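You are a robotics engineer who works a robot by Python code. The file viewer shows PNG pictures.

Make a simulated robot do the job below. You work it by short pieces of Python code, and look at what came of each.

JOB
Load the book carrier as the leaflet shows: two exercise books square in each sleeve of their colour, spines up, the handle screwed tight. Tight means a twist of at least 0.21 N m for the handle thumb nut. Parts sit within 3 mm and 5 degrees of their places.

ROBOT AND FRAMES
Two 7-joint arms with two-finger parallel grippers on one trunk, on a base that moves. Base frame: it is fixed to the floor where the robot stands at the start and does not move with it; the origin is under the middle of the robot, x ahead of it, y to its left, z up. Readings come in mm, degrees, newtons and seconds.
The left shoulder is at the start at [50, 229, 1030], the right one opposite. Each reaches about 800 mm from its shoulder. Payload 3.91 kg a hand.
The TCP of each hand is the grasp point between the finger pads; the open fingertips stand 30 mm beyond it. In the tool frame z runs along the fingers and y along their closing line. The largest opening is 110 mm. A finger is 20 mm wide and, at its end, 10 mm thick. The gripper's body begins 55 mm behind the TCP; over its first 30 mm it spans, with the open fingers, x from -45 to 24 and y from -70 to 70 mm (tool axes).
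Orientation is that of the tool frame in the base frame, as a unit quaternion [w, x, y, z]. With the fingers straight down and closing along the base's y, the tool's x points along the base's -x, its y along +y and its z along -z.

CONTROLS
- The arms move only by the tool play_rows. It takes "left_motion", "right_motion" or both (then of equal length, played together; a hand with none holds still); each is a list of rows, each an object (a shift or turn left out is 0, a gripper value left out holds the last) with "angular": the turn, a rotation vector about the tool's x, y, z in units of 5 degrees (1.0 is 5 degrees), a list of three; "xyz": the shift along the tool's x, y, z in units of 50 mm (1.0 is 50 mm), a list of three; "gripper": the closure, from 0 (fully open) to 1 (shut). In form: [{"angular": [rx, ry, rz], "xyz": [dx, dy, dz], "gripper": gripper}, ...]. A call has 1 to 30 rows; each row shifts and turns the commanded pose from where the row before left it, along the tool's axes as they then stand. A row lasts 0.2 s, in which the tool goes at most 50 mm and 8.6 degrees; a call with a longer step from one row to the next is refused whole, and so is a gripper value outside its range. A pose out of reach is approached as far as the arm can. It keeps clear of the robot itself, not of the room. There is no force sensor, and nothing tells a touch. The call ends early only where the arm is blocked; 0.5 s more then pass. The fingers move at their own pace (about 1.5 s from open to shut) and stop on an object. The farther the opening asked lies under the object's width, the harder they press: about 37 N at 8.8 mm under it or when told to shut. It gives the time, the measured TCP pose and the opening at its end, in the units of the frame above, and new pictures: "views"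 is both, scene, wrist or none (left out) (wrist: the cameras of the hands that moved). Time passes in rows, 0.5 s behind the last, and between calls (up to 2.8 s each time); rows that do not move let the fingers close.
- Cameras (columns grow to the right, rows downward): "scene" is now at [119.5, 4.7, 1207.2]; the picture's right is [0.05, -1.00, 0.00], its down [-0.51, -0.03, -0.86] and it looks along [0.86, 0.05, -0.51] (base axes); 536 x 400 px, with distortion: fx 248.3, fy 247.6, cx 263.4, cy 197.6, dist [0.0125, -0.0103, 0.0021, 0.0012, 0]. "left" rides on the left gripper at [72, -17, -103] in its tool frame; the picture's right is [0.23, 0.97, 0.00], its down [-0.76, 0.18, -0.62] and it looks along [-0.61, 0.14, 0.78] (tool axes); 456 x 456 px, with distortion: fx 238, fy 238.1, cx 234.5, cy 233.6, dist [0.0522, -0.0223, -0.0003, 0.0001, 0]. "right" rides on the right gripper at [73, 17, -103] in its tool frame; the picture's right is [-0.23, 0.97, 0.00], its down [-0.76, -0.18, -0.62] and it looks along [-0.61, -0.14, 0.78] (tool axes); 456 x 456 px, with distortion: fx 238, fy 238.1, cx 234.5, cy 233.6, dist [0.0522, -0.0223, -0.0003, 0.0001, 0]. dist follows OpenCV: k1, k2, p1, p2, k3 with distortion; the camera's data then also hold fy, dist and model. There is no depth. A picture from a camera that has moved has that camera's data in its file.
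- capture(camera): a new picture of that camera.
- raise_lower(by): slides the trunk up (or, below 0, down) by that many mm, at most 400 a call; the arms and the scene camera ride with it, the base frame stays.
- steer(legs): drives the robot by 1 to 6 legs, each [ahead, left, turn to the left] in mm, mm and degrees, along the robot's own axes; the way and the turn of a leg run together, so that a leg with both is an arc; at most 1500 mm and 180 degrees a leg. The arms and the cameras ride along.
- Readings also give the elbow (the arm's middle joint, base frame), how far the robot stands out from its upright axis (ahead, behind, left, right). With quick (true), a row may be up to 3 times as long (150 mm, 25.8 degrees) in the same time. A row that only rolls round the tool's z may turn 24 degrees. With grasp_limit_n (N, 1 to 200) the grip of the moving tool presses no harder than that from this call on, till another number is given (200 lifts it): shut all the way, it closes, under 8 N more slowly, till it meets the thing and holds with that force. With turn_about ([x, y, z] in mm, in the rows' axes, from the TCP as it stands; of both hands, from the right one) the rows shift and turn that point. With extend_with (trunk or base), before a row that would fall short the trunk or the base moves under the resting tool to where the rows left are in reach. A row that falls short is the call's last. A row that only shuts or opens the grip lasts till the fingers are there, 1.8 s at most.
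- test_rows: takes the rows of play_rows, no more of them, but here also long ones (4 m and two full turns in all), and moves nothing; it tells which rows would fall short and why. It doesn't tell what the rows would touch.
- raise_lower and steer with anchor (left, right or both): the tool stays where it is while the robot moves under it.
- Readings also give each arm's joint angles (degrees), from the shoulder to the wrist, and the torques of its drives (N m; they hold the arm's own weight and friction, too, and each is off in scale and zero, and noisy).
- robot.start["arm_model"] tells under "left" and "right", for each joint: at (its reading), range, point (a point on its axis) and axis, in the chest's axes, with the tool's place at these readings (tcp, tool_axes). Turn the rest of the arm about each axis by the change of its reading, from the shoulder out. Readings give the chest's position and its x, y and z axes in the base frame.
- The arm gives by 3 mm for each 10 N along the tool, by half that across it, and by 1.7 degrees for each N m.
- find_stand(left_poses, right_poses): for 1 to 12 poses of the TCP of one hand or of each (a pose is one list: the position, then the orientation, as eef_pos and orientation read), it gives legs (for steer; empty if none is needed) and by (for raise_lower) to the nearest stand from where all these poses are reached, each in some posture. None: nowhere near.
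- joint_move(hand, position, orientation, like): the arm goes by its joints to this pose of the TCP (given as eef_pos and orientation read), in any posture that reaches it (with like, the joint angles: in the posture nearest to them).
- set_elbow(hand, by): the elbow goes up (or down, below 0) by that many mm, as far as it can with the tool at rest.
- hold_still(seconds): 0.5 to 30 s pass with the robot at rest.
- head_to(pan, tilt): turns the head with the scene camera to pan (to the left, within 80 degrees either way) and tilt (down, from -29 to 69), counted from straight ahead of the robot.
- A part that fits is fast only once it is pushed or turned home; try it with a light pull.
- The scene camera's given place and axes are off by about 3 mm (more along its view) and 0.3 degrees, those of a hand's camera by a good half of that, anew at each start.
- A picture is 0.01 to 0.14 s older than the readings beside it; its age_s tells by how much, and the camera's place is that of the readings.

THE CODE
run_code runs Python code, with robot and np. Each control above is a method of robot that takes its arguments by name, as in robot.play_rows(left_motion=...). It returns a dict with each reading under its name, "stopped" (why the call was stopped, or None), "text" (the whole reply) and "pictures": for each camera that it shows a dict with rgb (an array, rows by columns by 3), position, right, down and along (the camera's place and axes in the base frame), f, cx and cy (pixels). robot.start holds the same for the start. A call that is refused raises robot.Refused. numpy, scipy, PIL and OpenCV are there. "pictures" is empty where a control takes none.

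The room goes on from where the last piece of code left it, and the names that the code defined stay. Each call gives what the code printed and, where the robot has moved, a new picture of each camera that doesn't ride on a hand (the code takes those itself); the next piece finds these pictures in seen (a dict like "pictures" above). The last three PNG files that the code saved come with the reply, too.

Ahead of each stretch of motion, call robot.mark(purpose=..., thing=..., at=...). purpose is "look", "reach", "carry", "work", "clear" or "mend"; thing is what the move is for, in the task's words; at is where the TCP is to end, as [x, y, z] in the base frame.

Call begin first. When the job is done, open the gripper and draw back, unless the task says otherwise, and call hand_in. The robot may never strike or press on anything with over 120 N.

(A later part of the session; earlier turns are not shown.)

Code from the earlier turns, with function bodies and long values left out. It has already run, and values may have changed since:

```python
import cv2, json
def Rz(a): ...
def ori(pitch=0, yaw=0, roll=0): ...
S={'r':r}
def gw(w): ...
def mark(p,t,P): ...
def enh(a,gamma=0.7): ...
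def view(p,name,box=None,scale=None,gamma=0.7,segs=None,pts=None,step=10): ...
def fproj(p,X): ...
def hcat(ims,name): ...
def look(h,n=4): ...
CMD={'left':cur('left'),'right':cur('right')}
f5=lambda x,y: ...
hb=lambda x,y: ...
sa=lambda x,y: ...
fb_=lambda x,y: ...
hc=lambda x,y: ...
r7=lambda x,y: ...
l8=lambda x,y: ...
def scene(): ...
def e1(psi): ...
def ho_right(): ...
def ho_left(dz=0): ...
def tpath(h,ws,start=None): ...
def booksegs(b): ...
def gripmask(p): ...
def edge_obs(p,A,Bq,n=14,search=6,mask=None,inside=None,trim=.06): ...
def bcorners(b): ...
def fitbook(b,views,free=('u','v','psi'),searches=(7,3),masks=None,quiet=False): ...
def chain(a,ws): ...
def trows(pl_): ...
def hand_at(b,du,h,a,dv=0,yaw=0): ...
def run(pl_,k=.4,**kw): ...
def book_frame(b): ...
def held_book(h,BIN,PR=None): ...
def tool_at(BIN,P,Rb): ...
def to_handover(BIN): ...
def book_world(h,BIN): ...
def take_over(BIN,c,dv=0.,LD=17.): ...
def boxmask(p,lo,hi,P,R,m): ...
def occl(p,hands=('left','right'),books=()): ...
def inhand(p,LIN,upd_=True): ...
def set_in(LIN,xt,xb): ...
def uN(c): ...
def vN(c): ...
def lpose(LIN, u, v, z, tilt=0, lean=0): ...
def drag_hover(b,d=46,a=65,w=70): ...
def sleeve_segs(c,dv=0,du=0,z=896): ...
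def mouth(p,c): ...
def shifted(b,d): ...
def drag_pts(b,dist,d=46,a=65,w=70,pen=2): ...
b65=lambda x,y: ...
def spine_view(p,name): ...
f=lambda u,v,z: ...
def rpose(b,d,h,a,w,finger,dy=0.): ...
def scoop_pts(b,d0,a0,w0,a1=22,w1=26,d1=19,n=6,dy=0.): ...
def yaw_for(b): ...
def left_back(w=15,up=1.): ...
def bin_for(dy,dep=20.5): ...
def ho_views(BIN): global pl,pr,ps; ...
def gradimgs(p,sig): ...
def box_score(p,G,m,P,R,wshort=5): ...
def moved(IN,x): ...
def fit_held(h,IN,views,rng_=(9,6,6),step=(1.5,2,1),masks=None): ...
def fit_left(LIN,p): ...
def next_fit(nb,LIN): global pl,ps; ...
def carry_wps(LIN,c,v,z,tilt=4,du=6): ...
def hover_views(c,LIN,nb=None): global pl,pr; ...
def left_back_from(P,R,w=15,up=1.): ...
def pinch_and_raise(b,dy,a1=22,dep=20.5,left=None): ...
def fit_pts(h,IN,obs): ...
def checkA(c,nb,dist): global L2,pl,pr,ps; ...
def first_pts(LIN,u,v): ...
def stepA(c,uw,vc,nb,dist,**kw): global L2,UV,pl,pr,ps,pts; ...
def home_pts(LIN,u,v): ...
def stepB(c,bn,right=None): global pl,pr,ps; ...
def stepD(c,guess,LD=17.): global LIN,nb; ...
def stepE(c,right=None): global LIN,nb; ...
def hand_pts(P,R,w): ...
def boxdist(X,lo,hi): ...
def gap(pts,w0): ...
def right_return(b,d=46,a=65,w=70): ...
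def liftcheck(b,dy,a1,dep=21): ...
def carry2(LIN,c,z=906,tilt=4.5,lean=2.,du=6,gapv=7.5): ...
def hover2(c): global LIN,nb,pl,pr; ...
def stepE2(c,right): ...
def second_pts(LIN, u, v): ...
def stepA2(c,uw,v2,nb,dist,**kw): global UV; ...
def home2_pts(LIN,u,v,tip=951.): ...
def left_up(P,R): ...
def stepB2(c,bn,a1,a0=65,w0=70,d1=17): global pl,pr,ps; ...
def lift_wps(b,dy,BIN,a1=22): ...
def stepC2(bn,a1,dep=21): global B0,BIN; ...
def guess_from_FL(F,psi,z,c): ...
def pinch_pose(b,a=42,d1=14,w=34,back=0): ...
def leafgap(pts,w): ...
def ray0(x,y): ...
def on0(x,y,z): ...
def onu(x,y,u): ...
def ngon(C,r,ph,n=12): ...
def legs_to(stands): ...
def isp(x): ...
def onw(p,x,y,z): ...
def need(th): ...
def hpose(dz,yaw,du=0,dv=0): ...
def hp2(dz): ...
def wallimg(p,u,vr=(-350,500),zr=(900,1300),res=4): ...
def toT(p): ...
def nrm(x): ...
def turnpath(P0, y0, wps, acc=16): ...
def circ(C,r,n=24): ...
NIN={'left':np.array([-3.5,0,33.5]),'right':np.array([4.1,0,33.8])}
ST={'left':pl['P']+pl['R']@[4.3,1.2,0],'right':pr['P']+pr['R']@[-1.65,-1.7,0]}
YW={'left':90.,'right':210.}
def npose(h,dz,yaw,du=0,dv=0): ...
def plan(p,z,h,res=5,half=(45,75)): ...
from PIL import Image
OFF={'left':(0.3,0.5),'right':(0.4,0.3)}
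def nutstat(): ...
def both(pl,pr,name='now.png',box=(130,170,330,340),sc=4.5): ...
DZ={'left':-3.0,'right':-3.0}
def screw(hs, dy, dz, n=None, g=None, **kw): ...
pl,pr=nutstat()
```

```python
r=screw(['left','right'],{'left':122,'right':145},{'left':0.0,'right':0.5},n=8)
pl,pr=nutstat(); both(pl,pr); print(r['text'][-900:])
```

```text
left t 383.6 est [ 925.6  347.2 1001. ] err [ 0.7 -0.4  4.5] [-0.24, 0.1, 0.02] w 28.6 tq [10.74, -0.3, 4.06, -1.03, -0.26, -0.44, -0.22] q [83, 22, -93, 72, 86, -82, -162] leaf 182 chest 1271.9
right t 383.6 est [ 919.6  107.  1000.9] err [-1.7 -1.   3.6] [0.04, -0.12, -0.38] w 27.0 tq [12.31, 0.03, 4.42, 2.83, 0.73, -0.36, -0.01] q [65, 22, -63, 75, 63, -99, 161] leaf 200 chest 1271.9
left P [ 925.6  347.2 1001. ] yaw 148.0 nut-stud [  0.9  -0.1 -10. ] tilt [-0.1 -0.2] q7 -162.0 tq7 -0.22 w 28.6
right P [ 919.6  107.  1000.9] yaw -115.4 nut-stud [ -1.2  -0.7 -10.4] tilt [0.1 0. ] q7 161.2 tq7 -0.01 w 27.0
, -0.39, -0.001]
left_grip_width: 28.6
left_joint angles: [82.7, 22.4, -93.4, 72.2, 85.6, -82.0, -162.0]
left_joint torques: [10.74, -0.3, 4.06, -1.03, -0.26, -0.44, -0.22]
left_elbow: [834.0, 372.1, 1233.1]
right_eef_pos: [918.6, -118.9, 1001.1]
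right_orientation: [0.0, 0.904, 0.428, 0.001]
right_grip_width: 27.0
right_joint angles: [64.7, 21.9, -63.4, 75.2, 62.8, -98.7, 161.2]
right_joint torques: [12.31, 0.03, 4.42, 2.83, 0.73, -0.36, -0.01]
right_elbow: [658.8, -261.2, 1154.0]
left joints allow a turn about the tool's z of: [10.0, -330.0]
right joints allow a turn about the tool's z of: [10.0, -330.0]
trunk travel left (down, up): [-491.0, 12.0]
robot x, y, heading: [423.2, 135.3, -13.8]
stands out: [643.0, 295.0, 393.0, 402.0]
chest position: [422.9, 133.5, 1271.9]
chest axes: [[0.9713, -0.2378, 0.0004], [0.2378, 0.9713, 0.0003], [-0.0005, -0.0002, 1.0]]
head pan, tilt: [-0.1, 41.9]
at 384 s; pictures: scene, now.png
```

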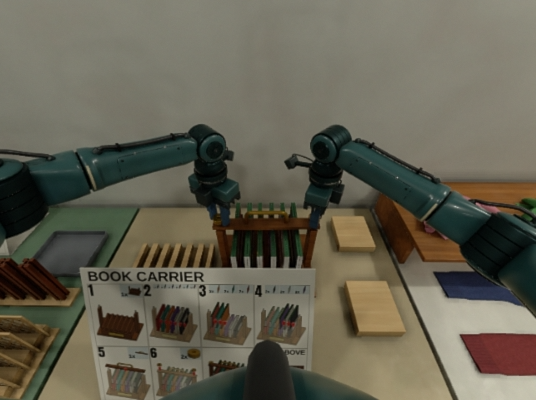

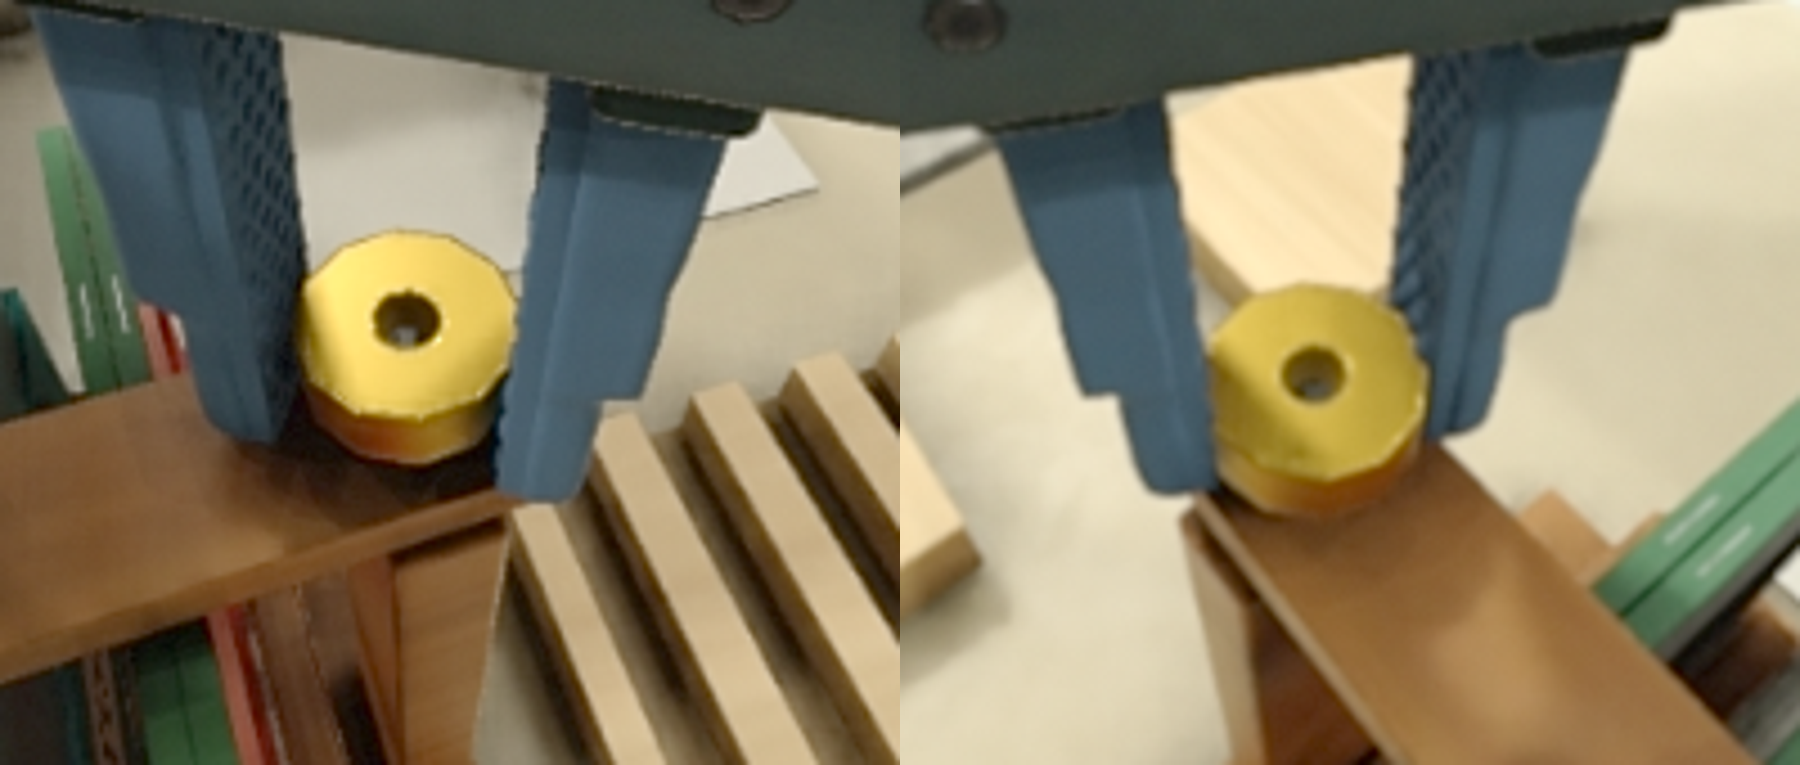

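```python
def toolplan(p,zt,res=14,half=24,c=(0,0)):
    a=np.arange(-half,half,1/res); Xg,Yg=np.meshgrid(c[0]+a,c[1]+a,indexing='ij')
    X=np.stack([Xg.ravel(),Yg.ravel(),np.full(Xg.size,zt)],1)@p['R'].T+p['P']
    q=fproj(p,X).astype(np.float32).reshape(*Xg.shape,2); return cv2.remap(np.asarray(p['rgb'],np.float32),q[...,0],q[...,1],cv2.INTER_CUBIC)
from PIL import ImageDraw
ims=[]
for h,p in (('left',pl),('right',pr)):
    im=Image.fromarray(enh(toolplan(p,16.).clip(0,255),0.7)); d=ImageDraw.Draw(im); n=im.width
    cx=(NIN[h][0]+24)*14; cy=n/2
    for a in range(0,360,30):
        d.line([(cy+14*15*np.cos(np.radians(a)),cx+14*15*np.sin(np.radians(a))),(cy+14*17*np.cos(np.radians(a)),cx+14*17*np.sin(np.radians(a)))],fill=(255,0,255),width=2)
    d.line([(cy-8,cx),(cy+8,cx)],fill=(0,255,255)); d.line([(cy,cx-8),(cy,cx+8)],fill=(0,255,255))
    ims.append(im)
hcat(ims,'tp.png')
view(pl,'l.png',box=(100,200,330,400),scale=6)
```

```text
at 384 s; pictures: tp.png, l.png
```

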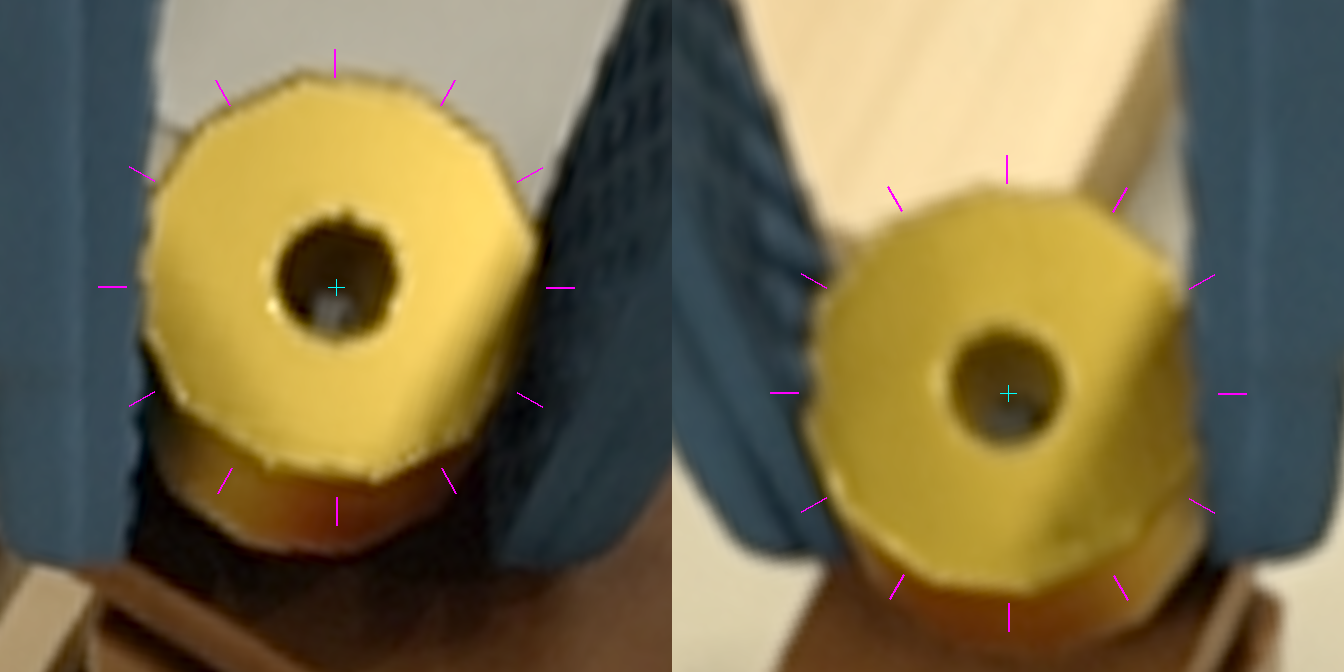

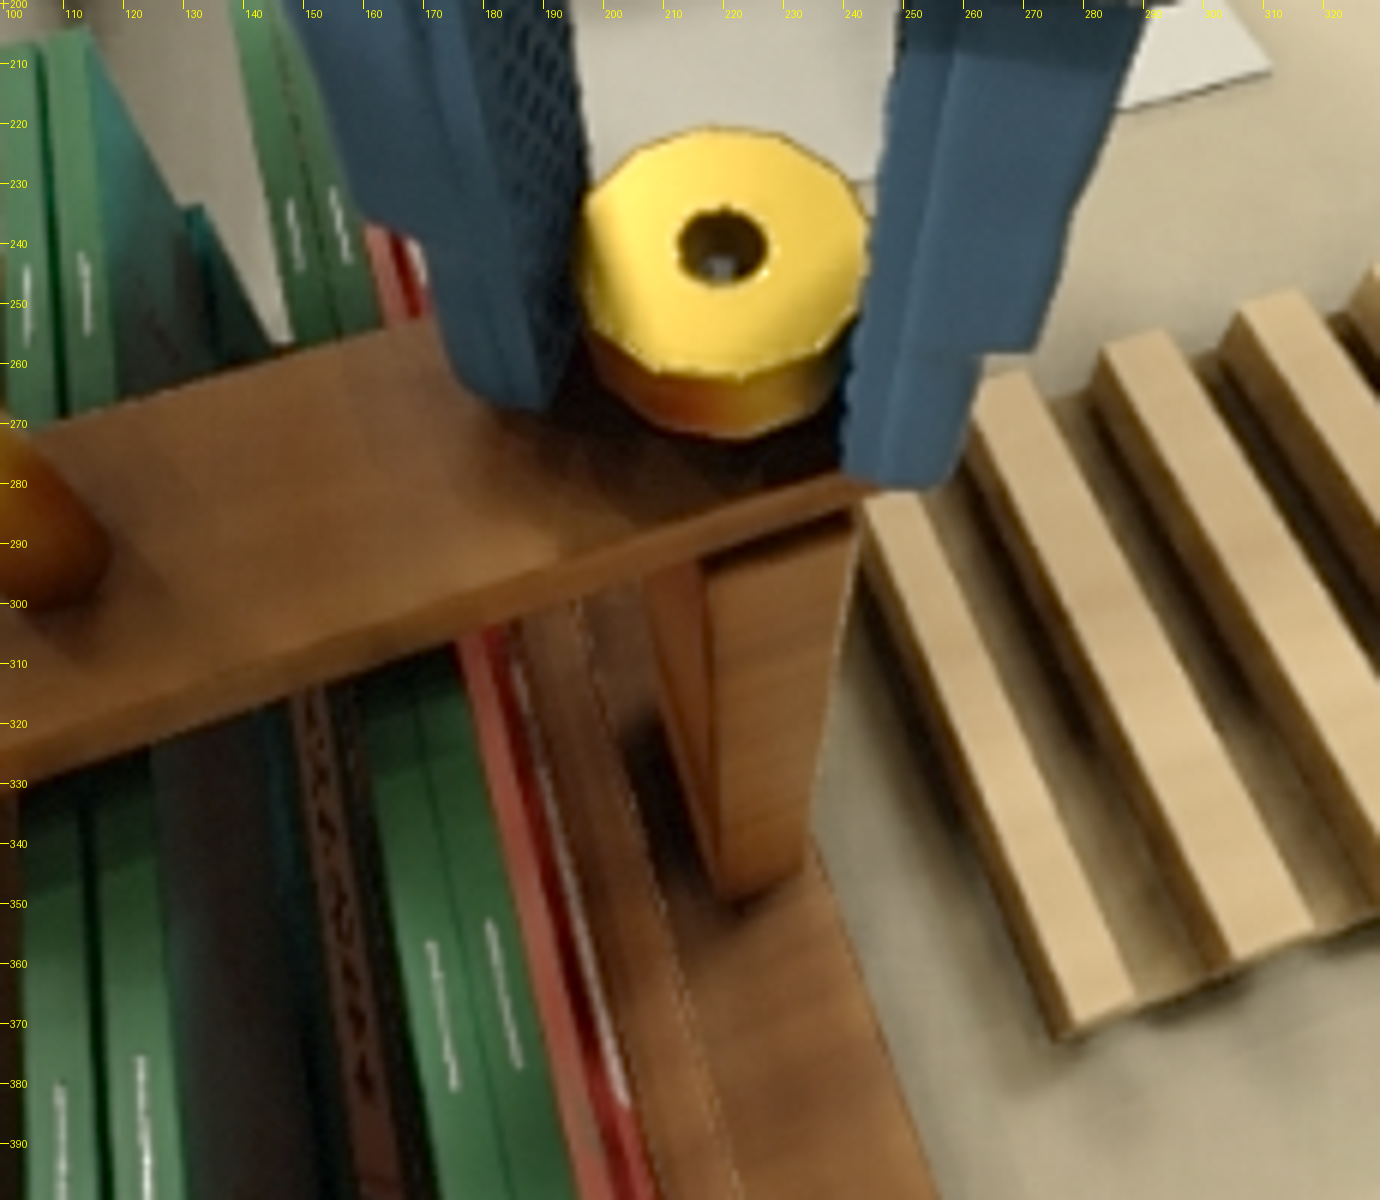

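```python
OFF={'left':(0.3,0.05),'right':(-0.3,-0.4)}
def rewind(hs,dy,dzn,w=42):
    # open a little, unload, wind back by dy with the TCP centred on the stud; dzn = nut underside height (rel. stud tip)
    pl_={}
    n=int(np.ceil(max(dy[h] for h in hs)/23.5))+1
    wt=np.ones(n); wt[0]=wt[-1]=.5; s=np.cumsum(wt)/wt.sum()
    for h in hs:
        P0,R0=CMD[h]; NIN[h]=[0,0,33.5]
        Pe=npose(h,dzn[h],YW[h],*OFF[h])[0]
        P1=np.array([P0[0],P0[1],Pe[2]])
        pts=[(P1,R0,gw(w)),(P1,R0,gw(w))]
        for i,t in enumerate(s):
            pts.append((P1+(Pe-P1)*min(1,(i+1)/2),ori(0,YW[h]+dy[h]*t),gw(w)))
        pl_[h]=pts
    r=run(pl_,k=0,quick=True)
    for h in hs: YW[h]+=dy[h]; DZ[h]=dzn[h]
    return r
print(YW,DZ)
mark('work','thumb nuts: fresh grip for the next turn',ST['left']+np.array([0,0,23.]))
r=rewind(['left','right'],{'left':325,'right':325},{'left':-10.3,'right':-10.3})
pl,pr=nutstat(); both(pl,pr); print(r['text'][-520:])
```

```text
{'left': -212.0, 'right': -115.0} {'left': -14.5, 'right': -14.0}
left t 387.4 est [ 921.8  350.  1001.6] err [-0.1  0.9  0.9] [-0.11, 0.07, 0.35] w 41.4 tq [13.43, -1.3, 6.55, 0.06, -0.09, 0.08, -0.22] q [77, 23, -84, 74, 78, -88, 163] leaf 160 chest 1269.0
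right t 387.4 est [ 922.   110.  1001.8] err [-0.3 -1.   1.1] [0.24, -0.08, 0.22] w 41.9 tq [14.82, 0.34, 6.15, 0.99, 0.08, 0.05, 0.08] q [79, 25, -88, 75, 81, -85, -160] leaf 222 chest 1269.0
left P [ 921.8  350.  1001.6] yaw 113.3 nut-stud [ 0.1  0.9 -9.4] tilt [-0.1 -0.1] q7 163.2 tq7 -0.22 w 41.4
right P [ 922.   110.  1001.8] yaw -149.8 nut-stud [-0.5 -1.2 -9.2] tilt [0.1 0.2] q7 -160.0 tq7 0.08 w 41.9
160.0]
right_joint torques: [14.82, 0.34, 6.15, 0.99, 0.08, 0.05, 0.08]
right_elbow: [670.7, -279.9, 1215.4]
left joints allow a turn about the tool's z of: [330.0, -10.0]
right joints allow a turn about the tool's z of: [350.0, -10.0]
trunk travel left (down, up): [-491.0, 12.0]
robot x, y, heading: [423.2, 135.3, -13.8]
stands out: [639.0, 295.0, 399.0, 406.0]
chest position: [424.4, 133.6, 1269.0]
chest axes: [[0.9713, -0.2379, -0.0001], [0.2379, 0.9713, 0.0001], [0.0, -0.0002, 1.0]]
head pan, tilt: [-0.1, 41.9]
at 387 s; pictures: scene, now.png
```

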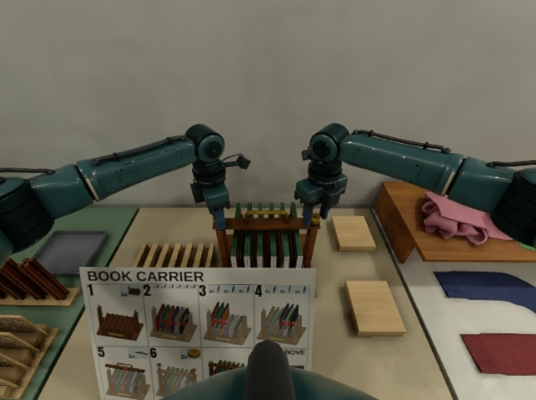

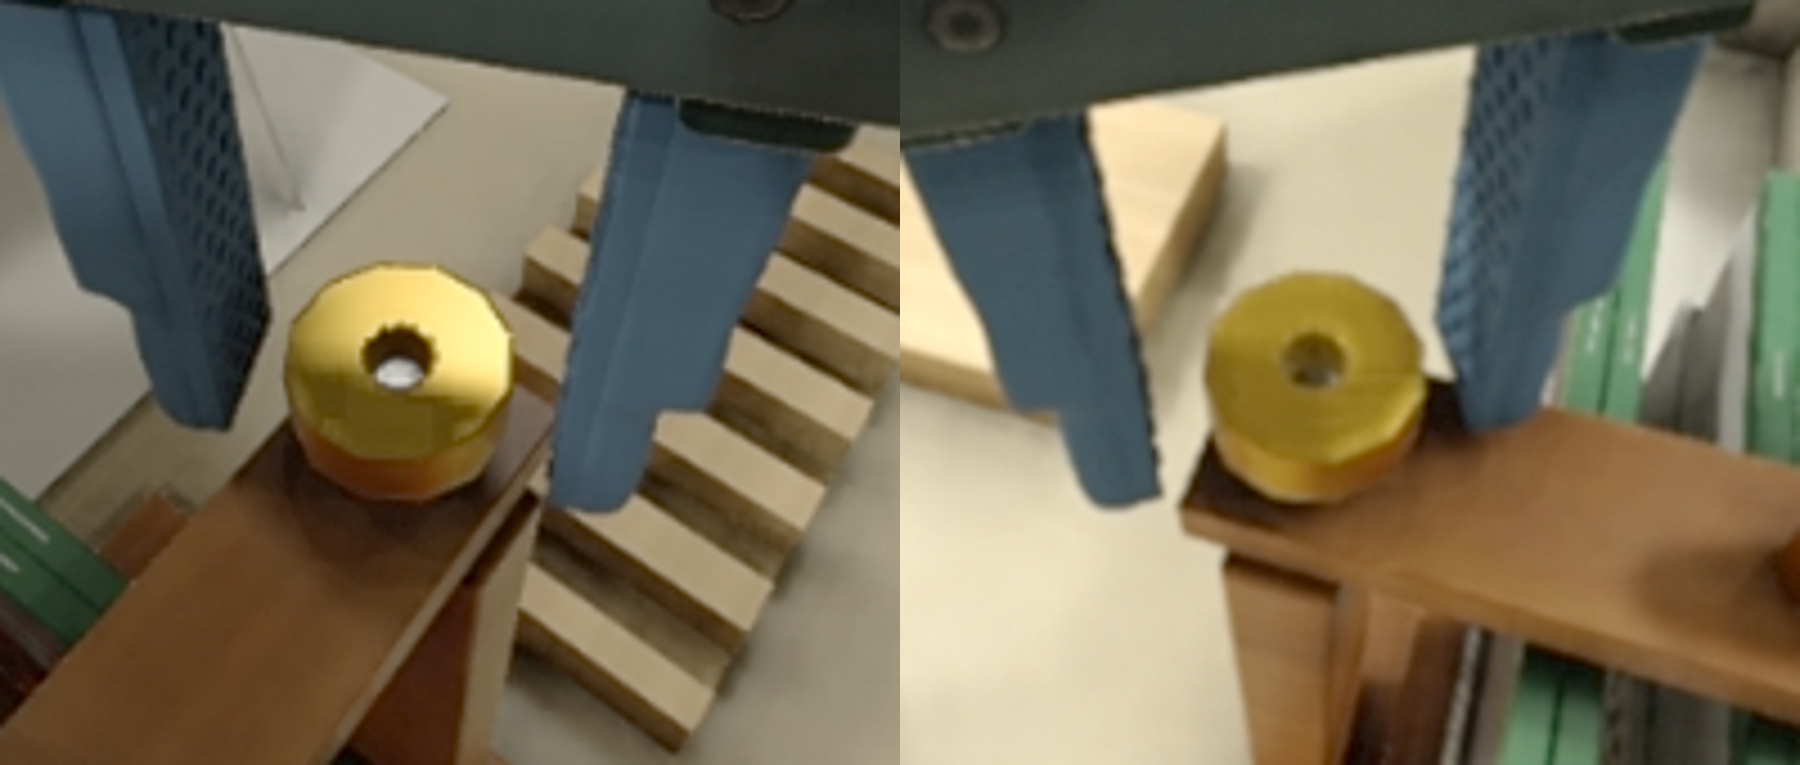

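```python
def stroke(hs,dy,dz0,dz1,F=10,close=True,w=23.5):
    pl_={}
    n=int(np.ceil(max(dy[h] for h in hs)/w))+1
    wt=np.ones(n)
    if n>2: wt[0]=wt[-1]=.5
    s=np.cumsum(wt)/wt.sum()
    for h in hs:
        pts=[(*CMD[h],1.0)] if close else []
        for i,t in enumerate(s):
            pts.append((*npose(h,DZ[h]-dz0*min(1,(i+1)/2)-dz1*t,YW[h]-dy[h]*t,*OFF[h]),1.0))
        pl_[h]=pts
    r=run(pl_,k=0,quick=True,grasp_limit_n=F)
    for h in hs: YW[h]-=dy[h]; DZ[h]-=dz0+dz1
    return r
PA={'l':[pl],'r':[pr]}
mark('work','thumb nuts screwed down',ST['left']+np.array([0,0,20.]))
r=stroke(['left','right'],{'left':165,'right':165},1.5,0.8)
pl,pr=nutstat(); both(pl,pr)
```

```text
left t 391.0 est [ 922.1  348.4 1000.2] err [ 0.1 -0.6  1.8] [-0.2, -0.15, -0.33] w 27.6 tq [11.1, -0.33, 4.81, -0.28, 0.08, -0.7, -0.19] q [80, 23, -89, 74, 82, -84, -2] leaf 171 chest 1268.6
right t 391.0 est [ 924.   112.  1000.2] err [1.7 1.  1.8] [0.23, -0.24, -0.3] w 27.5 tq [12.79, 1.87, 4.24, 2.07, 0.51, -1.12, 0.13] q [73, 24, -78, 74, 74, -91, 4] leaf 213 chest 1268.6
left P [ 922.1  348.4 1000.2] yaw -52.3 nut-stud [  0.5  -0.7 -10.8] tilt [ 0.1 -0.2] q7 -1.7 tq7 -0.19 w 27.6
right P [ 924.   112.  1000.2] yaw 44.7 nut-stud [  1.5   0.8 -10.8] tilt [0.2 0.2] q7 4.3 tq7 0.13 w 27.5
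at 391 s; pictures: scene, now.png
```

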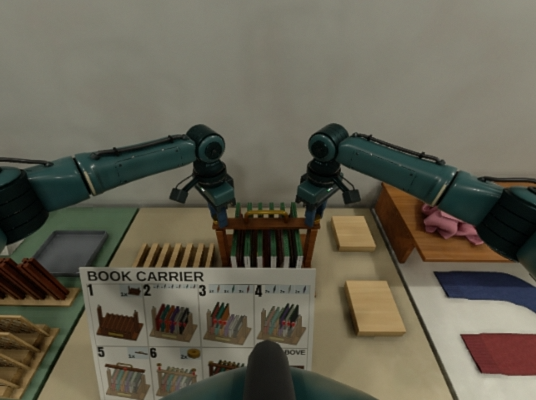

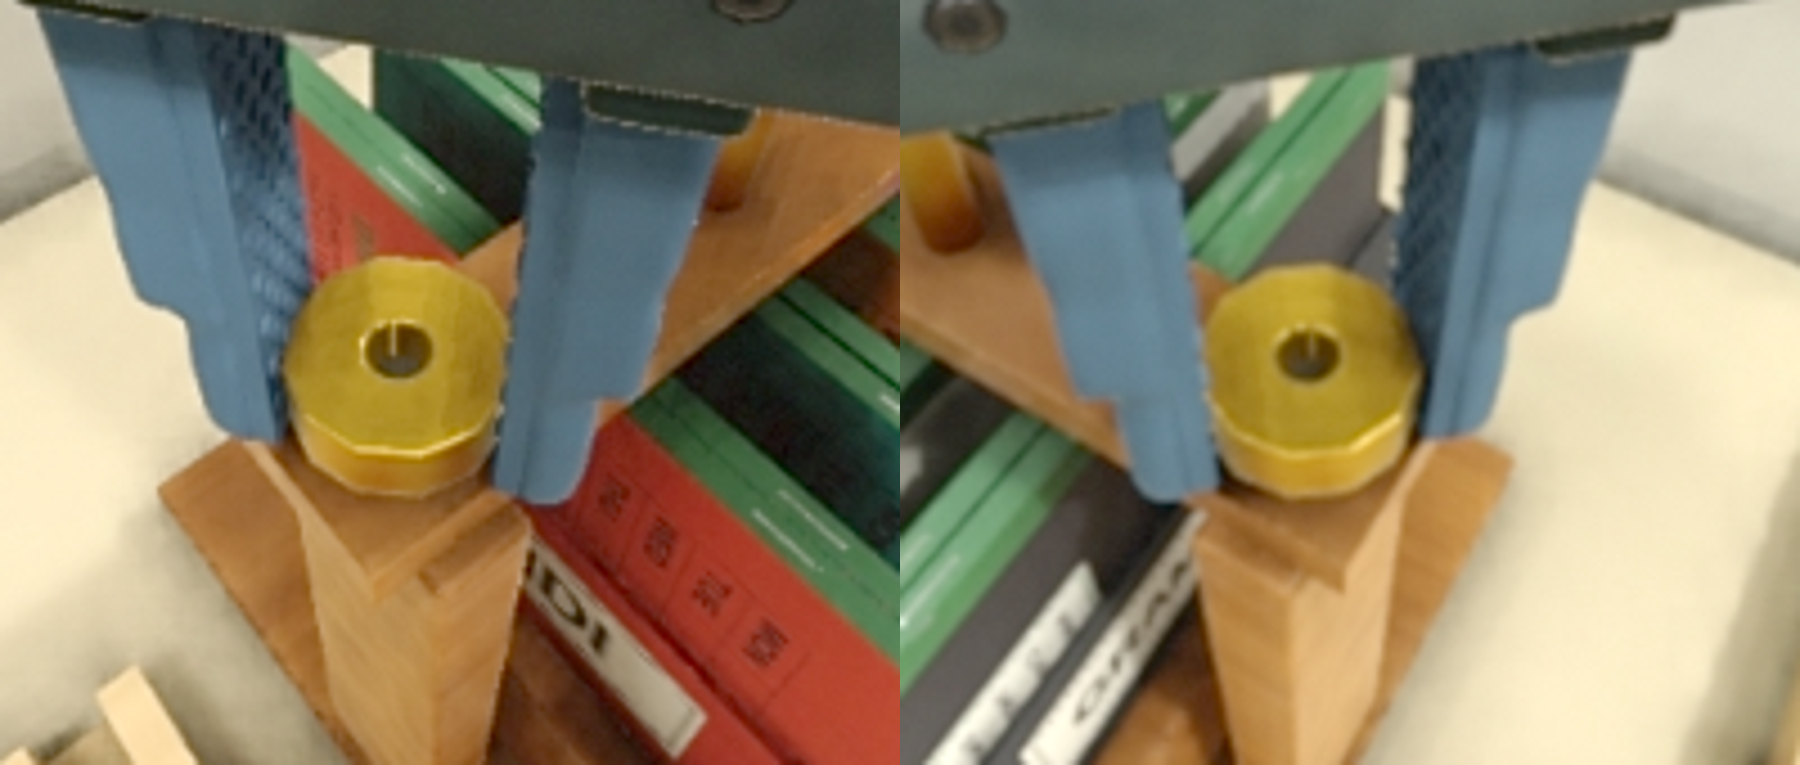

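```python
PA['l'].append(pl);PA['r'].append(pr)
r=stroke(['left','right'],{'left':162,'right':162},0,0.7,close=False)
pl,pr=nutstat(); both(pl,pr); PA['l'].append(pl);PA['r'].append(pr)
def holes(name='holes.png',k=6):
    rowsI=[]
    for key in 'lr':
        ims=[]
        for p in PA[key][-k:]:
            a=toolplan(p,17.,res=10,half=18,c=(0,0)); ims.append(enh(a.clip(0,255),0.55))
        rowsI.append(np.hstack(ims))
    Image.fromarray(np.vstack(rowsI)).save(name)
holes()
```

```text
left t 393.1 est [921.2 349.7 999.2] err [-0.7  0.6  1.5] [-0.05, -0.08, -0.14] w 27.6 tq [12.34, -0.5, 5.79, -0.73, -0.06, 0.02, -0.18] q [83, 23, -94, 74, 86, -82, -163] leaf 182 chest 1271.9
right t 393.1 est [922.2 110.4 999.9] err [-0.1 -0.5  2.2] [0.09, -0.2, -0.28] w 27.5 tq [12.84, 0.91, 4.66, 2.7, 0.39, -0.4, 0.09] q [65, 22, -64, 75, 63, -98, 163] leaf 200 chest 1271.9
left P [921.2 349.7 999.2] yaw 145.9 nut-stud [ -0.4   0.6 -11.8] tilt [ 0.1 -0.1] q7 -163.3 tq7 -0.18 w 27.6
right P [922.2 110.4 999.9] yaw -117.3 nut-stud [ -0.3  -0.9 -11.1] tilt [0.2 0.1] q7 163.4 tq7 0.09 w 27.5
at 393 s; pictures: scene, now.png, holes.png
```

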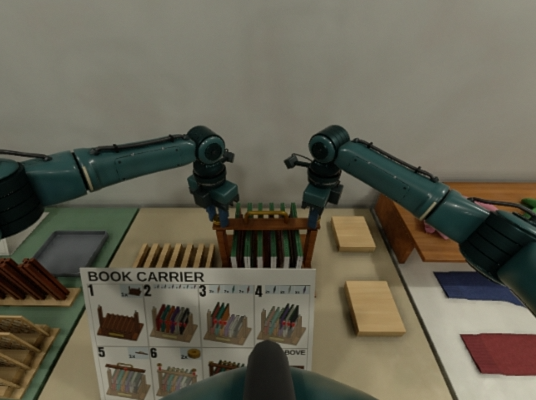

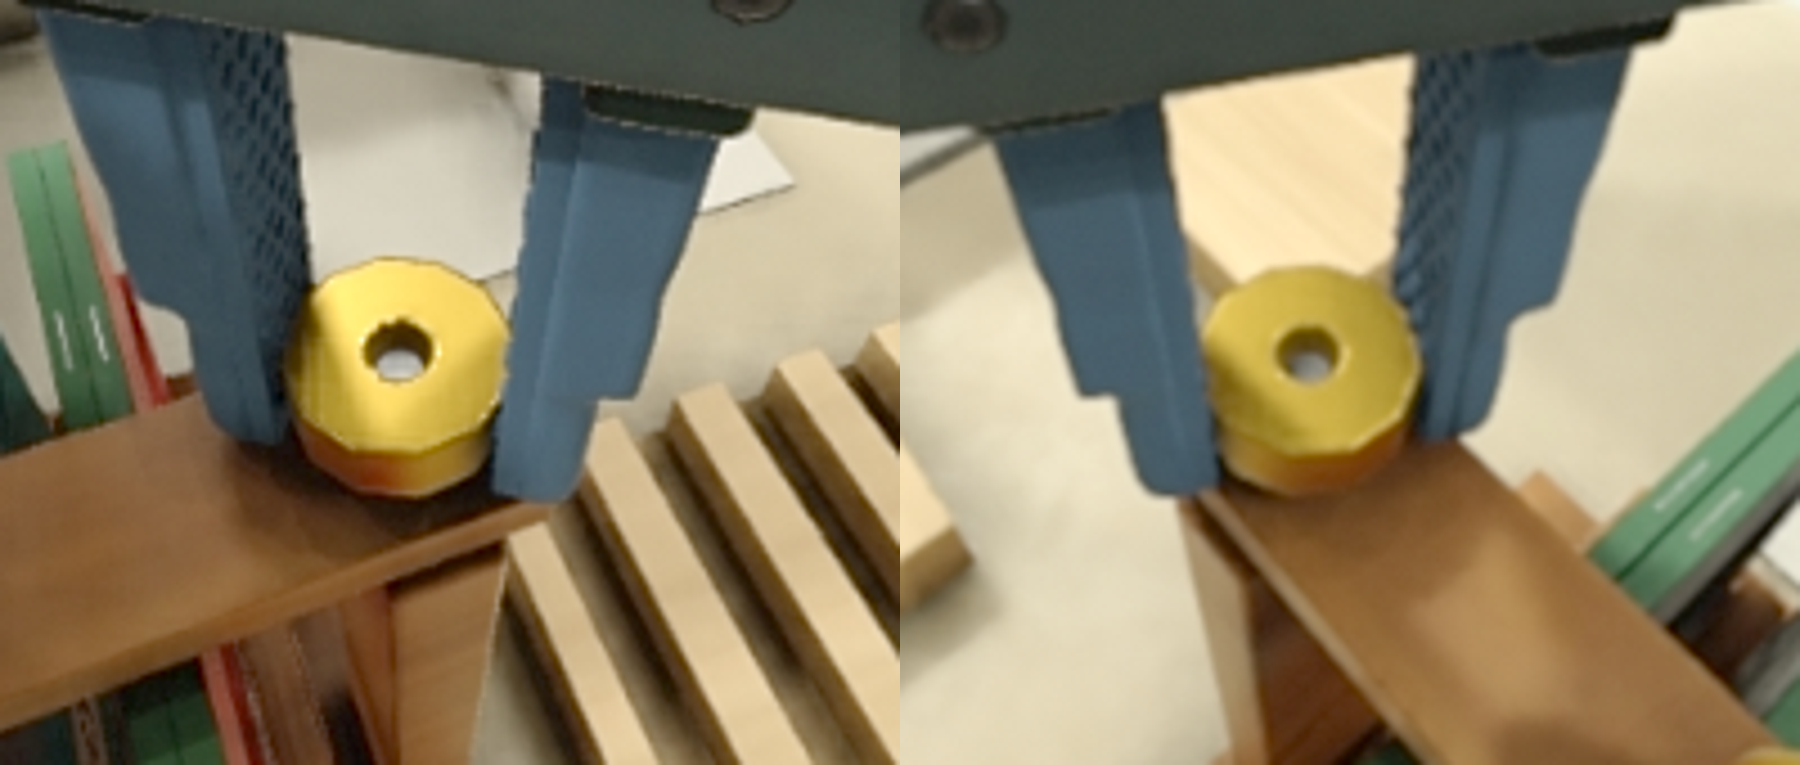

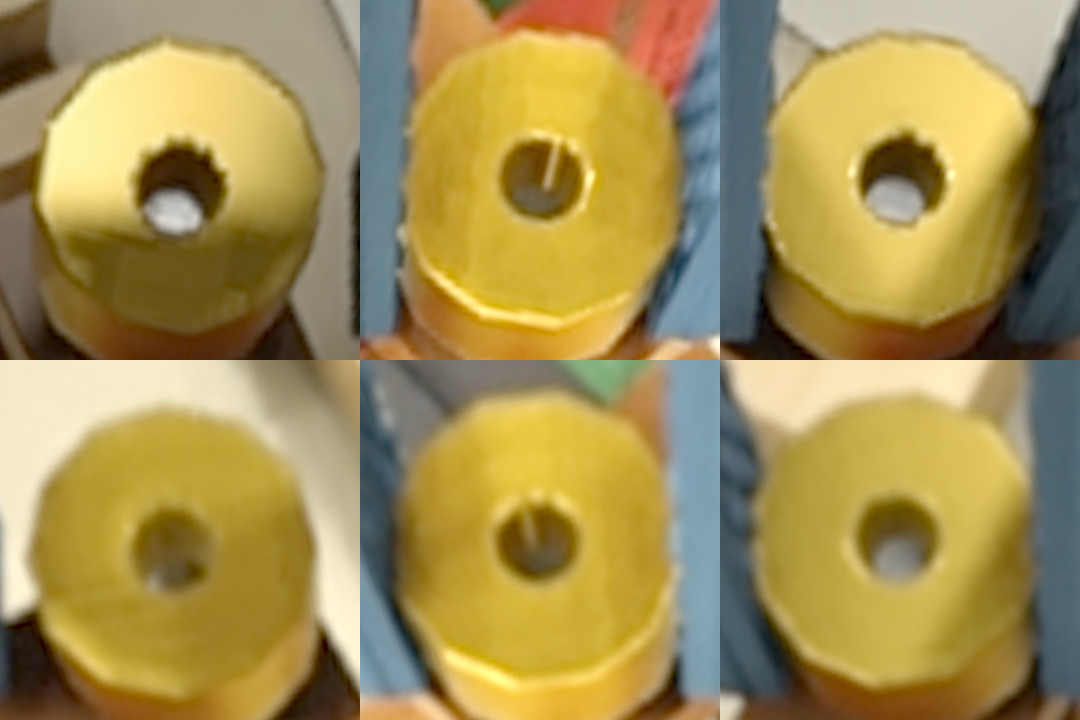

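```python
mark('work','thumb nuts screwed down',ST['left']+np.array([0,0,20.]))
r=rewind(['left','right'],{'left':327,'right':327},{'left':-12.3,'right':-11.8},w=40)
p1,p2=look('left'),look('right'); PA['l'].append(p1);PA['r'].append(p2)
r=stroke(['left','right'],{'left':327,'right':327},0.8,1.2)
pl,pr=nutstat(); both(pl,pr); PA['l'].append(pl);PA['r'].append(pr); holes(k=5)
```

```text
left t 396.9 est [921.4 350.  999.2] err [-0.6  1.   0.5] [-0.12, 0.03, 0.24] w 40.7 tq [13.01, -0.37, 6.47, 0.17, -0.08, 0.03, -0.18] q [78, 23, -84, 74, 79, -87, 163] leaf 160 chest 1267.8
right t 396.9 est [921.  110.1 999.6] err [-1.3 -0.9  0.4] [-0.19, 0.02, 0.1] w 40.6 tq [14.78, -0.24, 5.98, 0.76, 0.05, 0.0, 0.08] q [79, 25, -87, 75, 81, -86, -160] leaf 219 chest 1267.8
left t 401.3 est [922.2 349.2 997.4] err [0.3 0.2 0.7] [-0.19, 0.14, -0.14] w 27.4 tq [12.1, -0.53, 5.96, 0.0, 0.31, -0.54, -0.16] q [83, 23, -94, 73, 86, -81, -164] leaf 182 chest 1273.2
right t 401.3 est [922.1 110.9 998. ] err [-0.2 -0.1  0.8] [0.19, -0.17, -0.43] w 27.5 tq [13.18, 1.56, 4.85, 1.71, -0.11, -0.8, 0.07] q [66, 22, -65, 74, 64, -97, 164] leaf 200 chest 1273.2
left P [922.2 349.2 997.4] yaw 145.9 nut-stud [  0.5   0.1 -13.6] tilt [-0.1 -0.2] q7 -163.5 tq7 -0.16 w 27.4
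right P [922.1 110.9 998. ] yaw -117.4 nut-stud [ -0.4  -0.4 -13. ] tilt [0.2 0.2] q7 163.6 tq7 0.07 w 27.5
at 401 s; pictures: scene, now.png, holes.png
```

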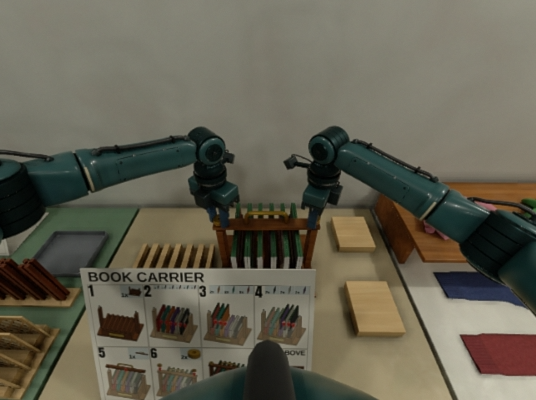

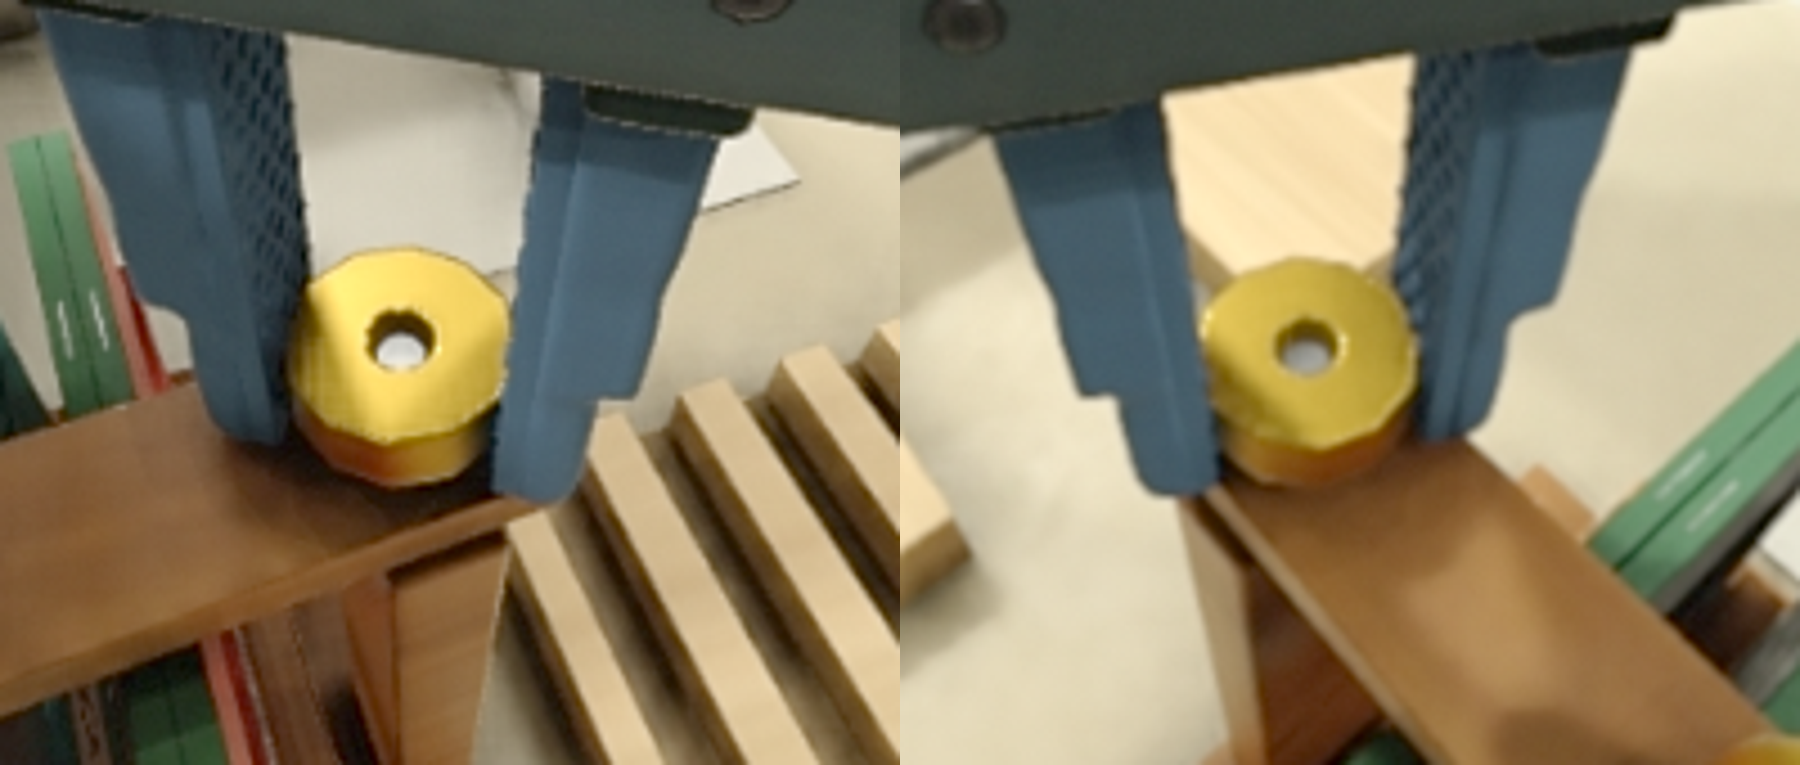

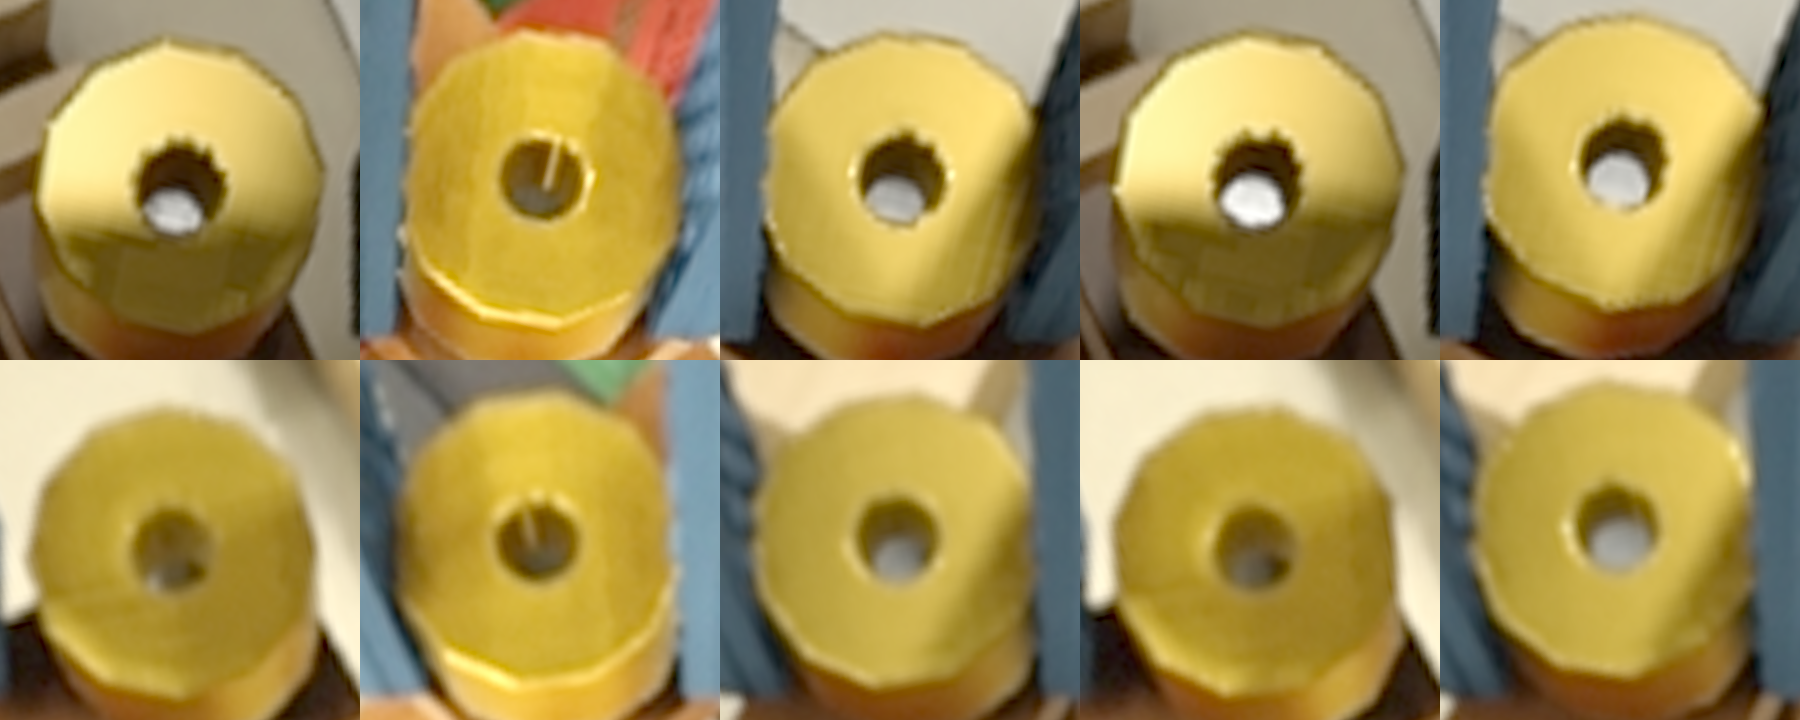

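```python
T0={'left':-0.18,'right':0.07}; SG={'left':-1,'right':1}
def twist(h): return round(SG[h]*(S['r'][h+'_joint torques'][6]-T0[h]),2)
mark('work','thumb nuts screwed down',ST['left']+np.array([0,0,19.]))
r=rewind(['left','right'],{'left':327,'right':327},{'left':-13.2,'right':-12.8},w=40)
p1,p2=look('left'),look('right'); PA['l'].append(p1);PA['r'].append(p2)
r=stroke(['left','right'],{'left':164,'right':164},0.4,0.6)
print('twist',twist('left'),twist('right'))
if max(abs(twist('left')),abs(twist('right')))<0.12:
    r=stroke(['left','right'],{'left':163,'right':163},0,0.6,close=False)
    print('twist',twist('left'),twist('right'))
pl,pr=nutstat(); both(pl,pr); PA['l'].append(pl);PA['r'].append(pr); holes(k=5)
```

```text
left t 405.1 est [921.1 350.8 999. ] err [-0.8  1.8  1.2] [-0.1, 0.04, 0.3] w 40.6 tq [13.46, -0.51, 6.36, -0.08, -0.09, 0.04, -0.2] q [78, 23, -85, 74, 79, -87, 163] leaf 163 chest 1271.0
right t 405.1 est [920.4 111.1 999. ] err [-1.9  0.1  0.8] [-0.25, -0.11, -0.1] w 40.8 tq [15.27, 0.46, 6.2, 1.05, -0.03, -0.07, 0.09] q [79, 25, -88, 75, 81, -85, -159] leaf 220 chest 1271.0
left t 408.2 est [921.4 350.1 997.8] err [-0.6  1.1  1. ] [-0.28, 0.08, -0.08] w 27.5 tq [11.7, -0.49, 5.16, -0.89, -0.12, -0.08, -0.15] q [81, 23, -91, 74, 84, -83, -1] leaf 175 chest 1272.2
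right t 408.2 est [922.1 111.3 998.1] err [-0.3  0.3  0.9] [0.12, -0.2, -0.31] w 27.3 tq [13.16, 1.24, 4.66, 1.75, 0.6, -0.93, 0.06] q [74, 24, -80, 74, 75, -89, 4] leaf 214 chest 1272.2
twist -0.03 -0.01
left t 410.2 est [923.  348.5 997.7] err [ 1.  -0.6  1.5] [-0.36, -0.07, -0.23] w 27.5 tq [12.26, 0.4, 5.65, -0.51, -0.08, -0.68, -0.19] q [83, 23, -94, 74, 86, -81, -164] leaf 182 chest 1273.2
right t 410.2 est [922.8 111.4 997. ] err [0.5 0.5 0.4] [0.02, 0.0, -0.23] w 27.3 tq [13.96, 1.47, 4.72, 2.23, 0.35, -1.19, 0.1] q [65, 21, -65, 74, 63, -98, 163] leaf 198 chest 1273.2
twist 0.01 0.03
left P [923.  348.5 997.7] yaw 145.8 nut-stud [  1.4  -0.7 -13.3] tilt [ 0.1 -0.4] q7 -163.5 tq7 -0.19 w 27.5
right P [922.8 111.4 997. ] yaw -117.2 nut-stud [  0.2   0.1 -14. ] tilt [-0.  0.] q7 163.2 tq7 0.1 w 27.3
at 410 s; pictures: scene, now.png, holes.png
```

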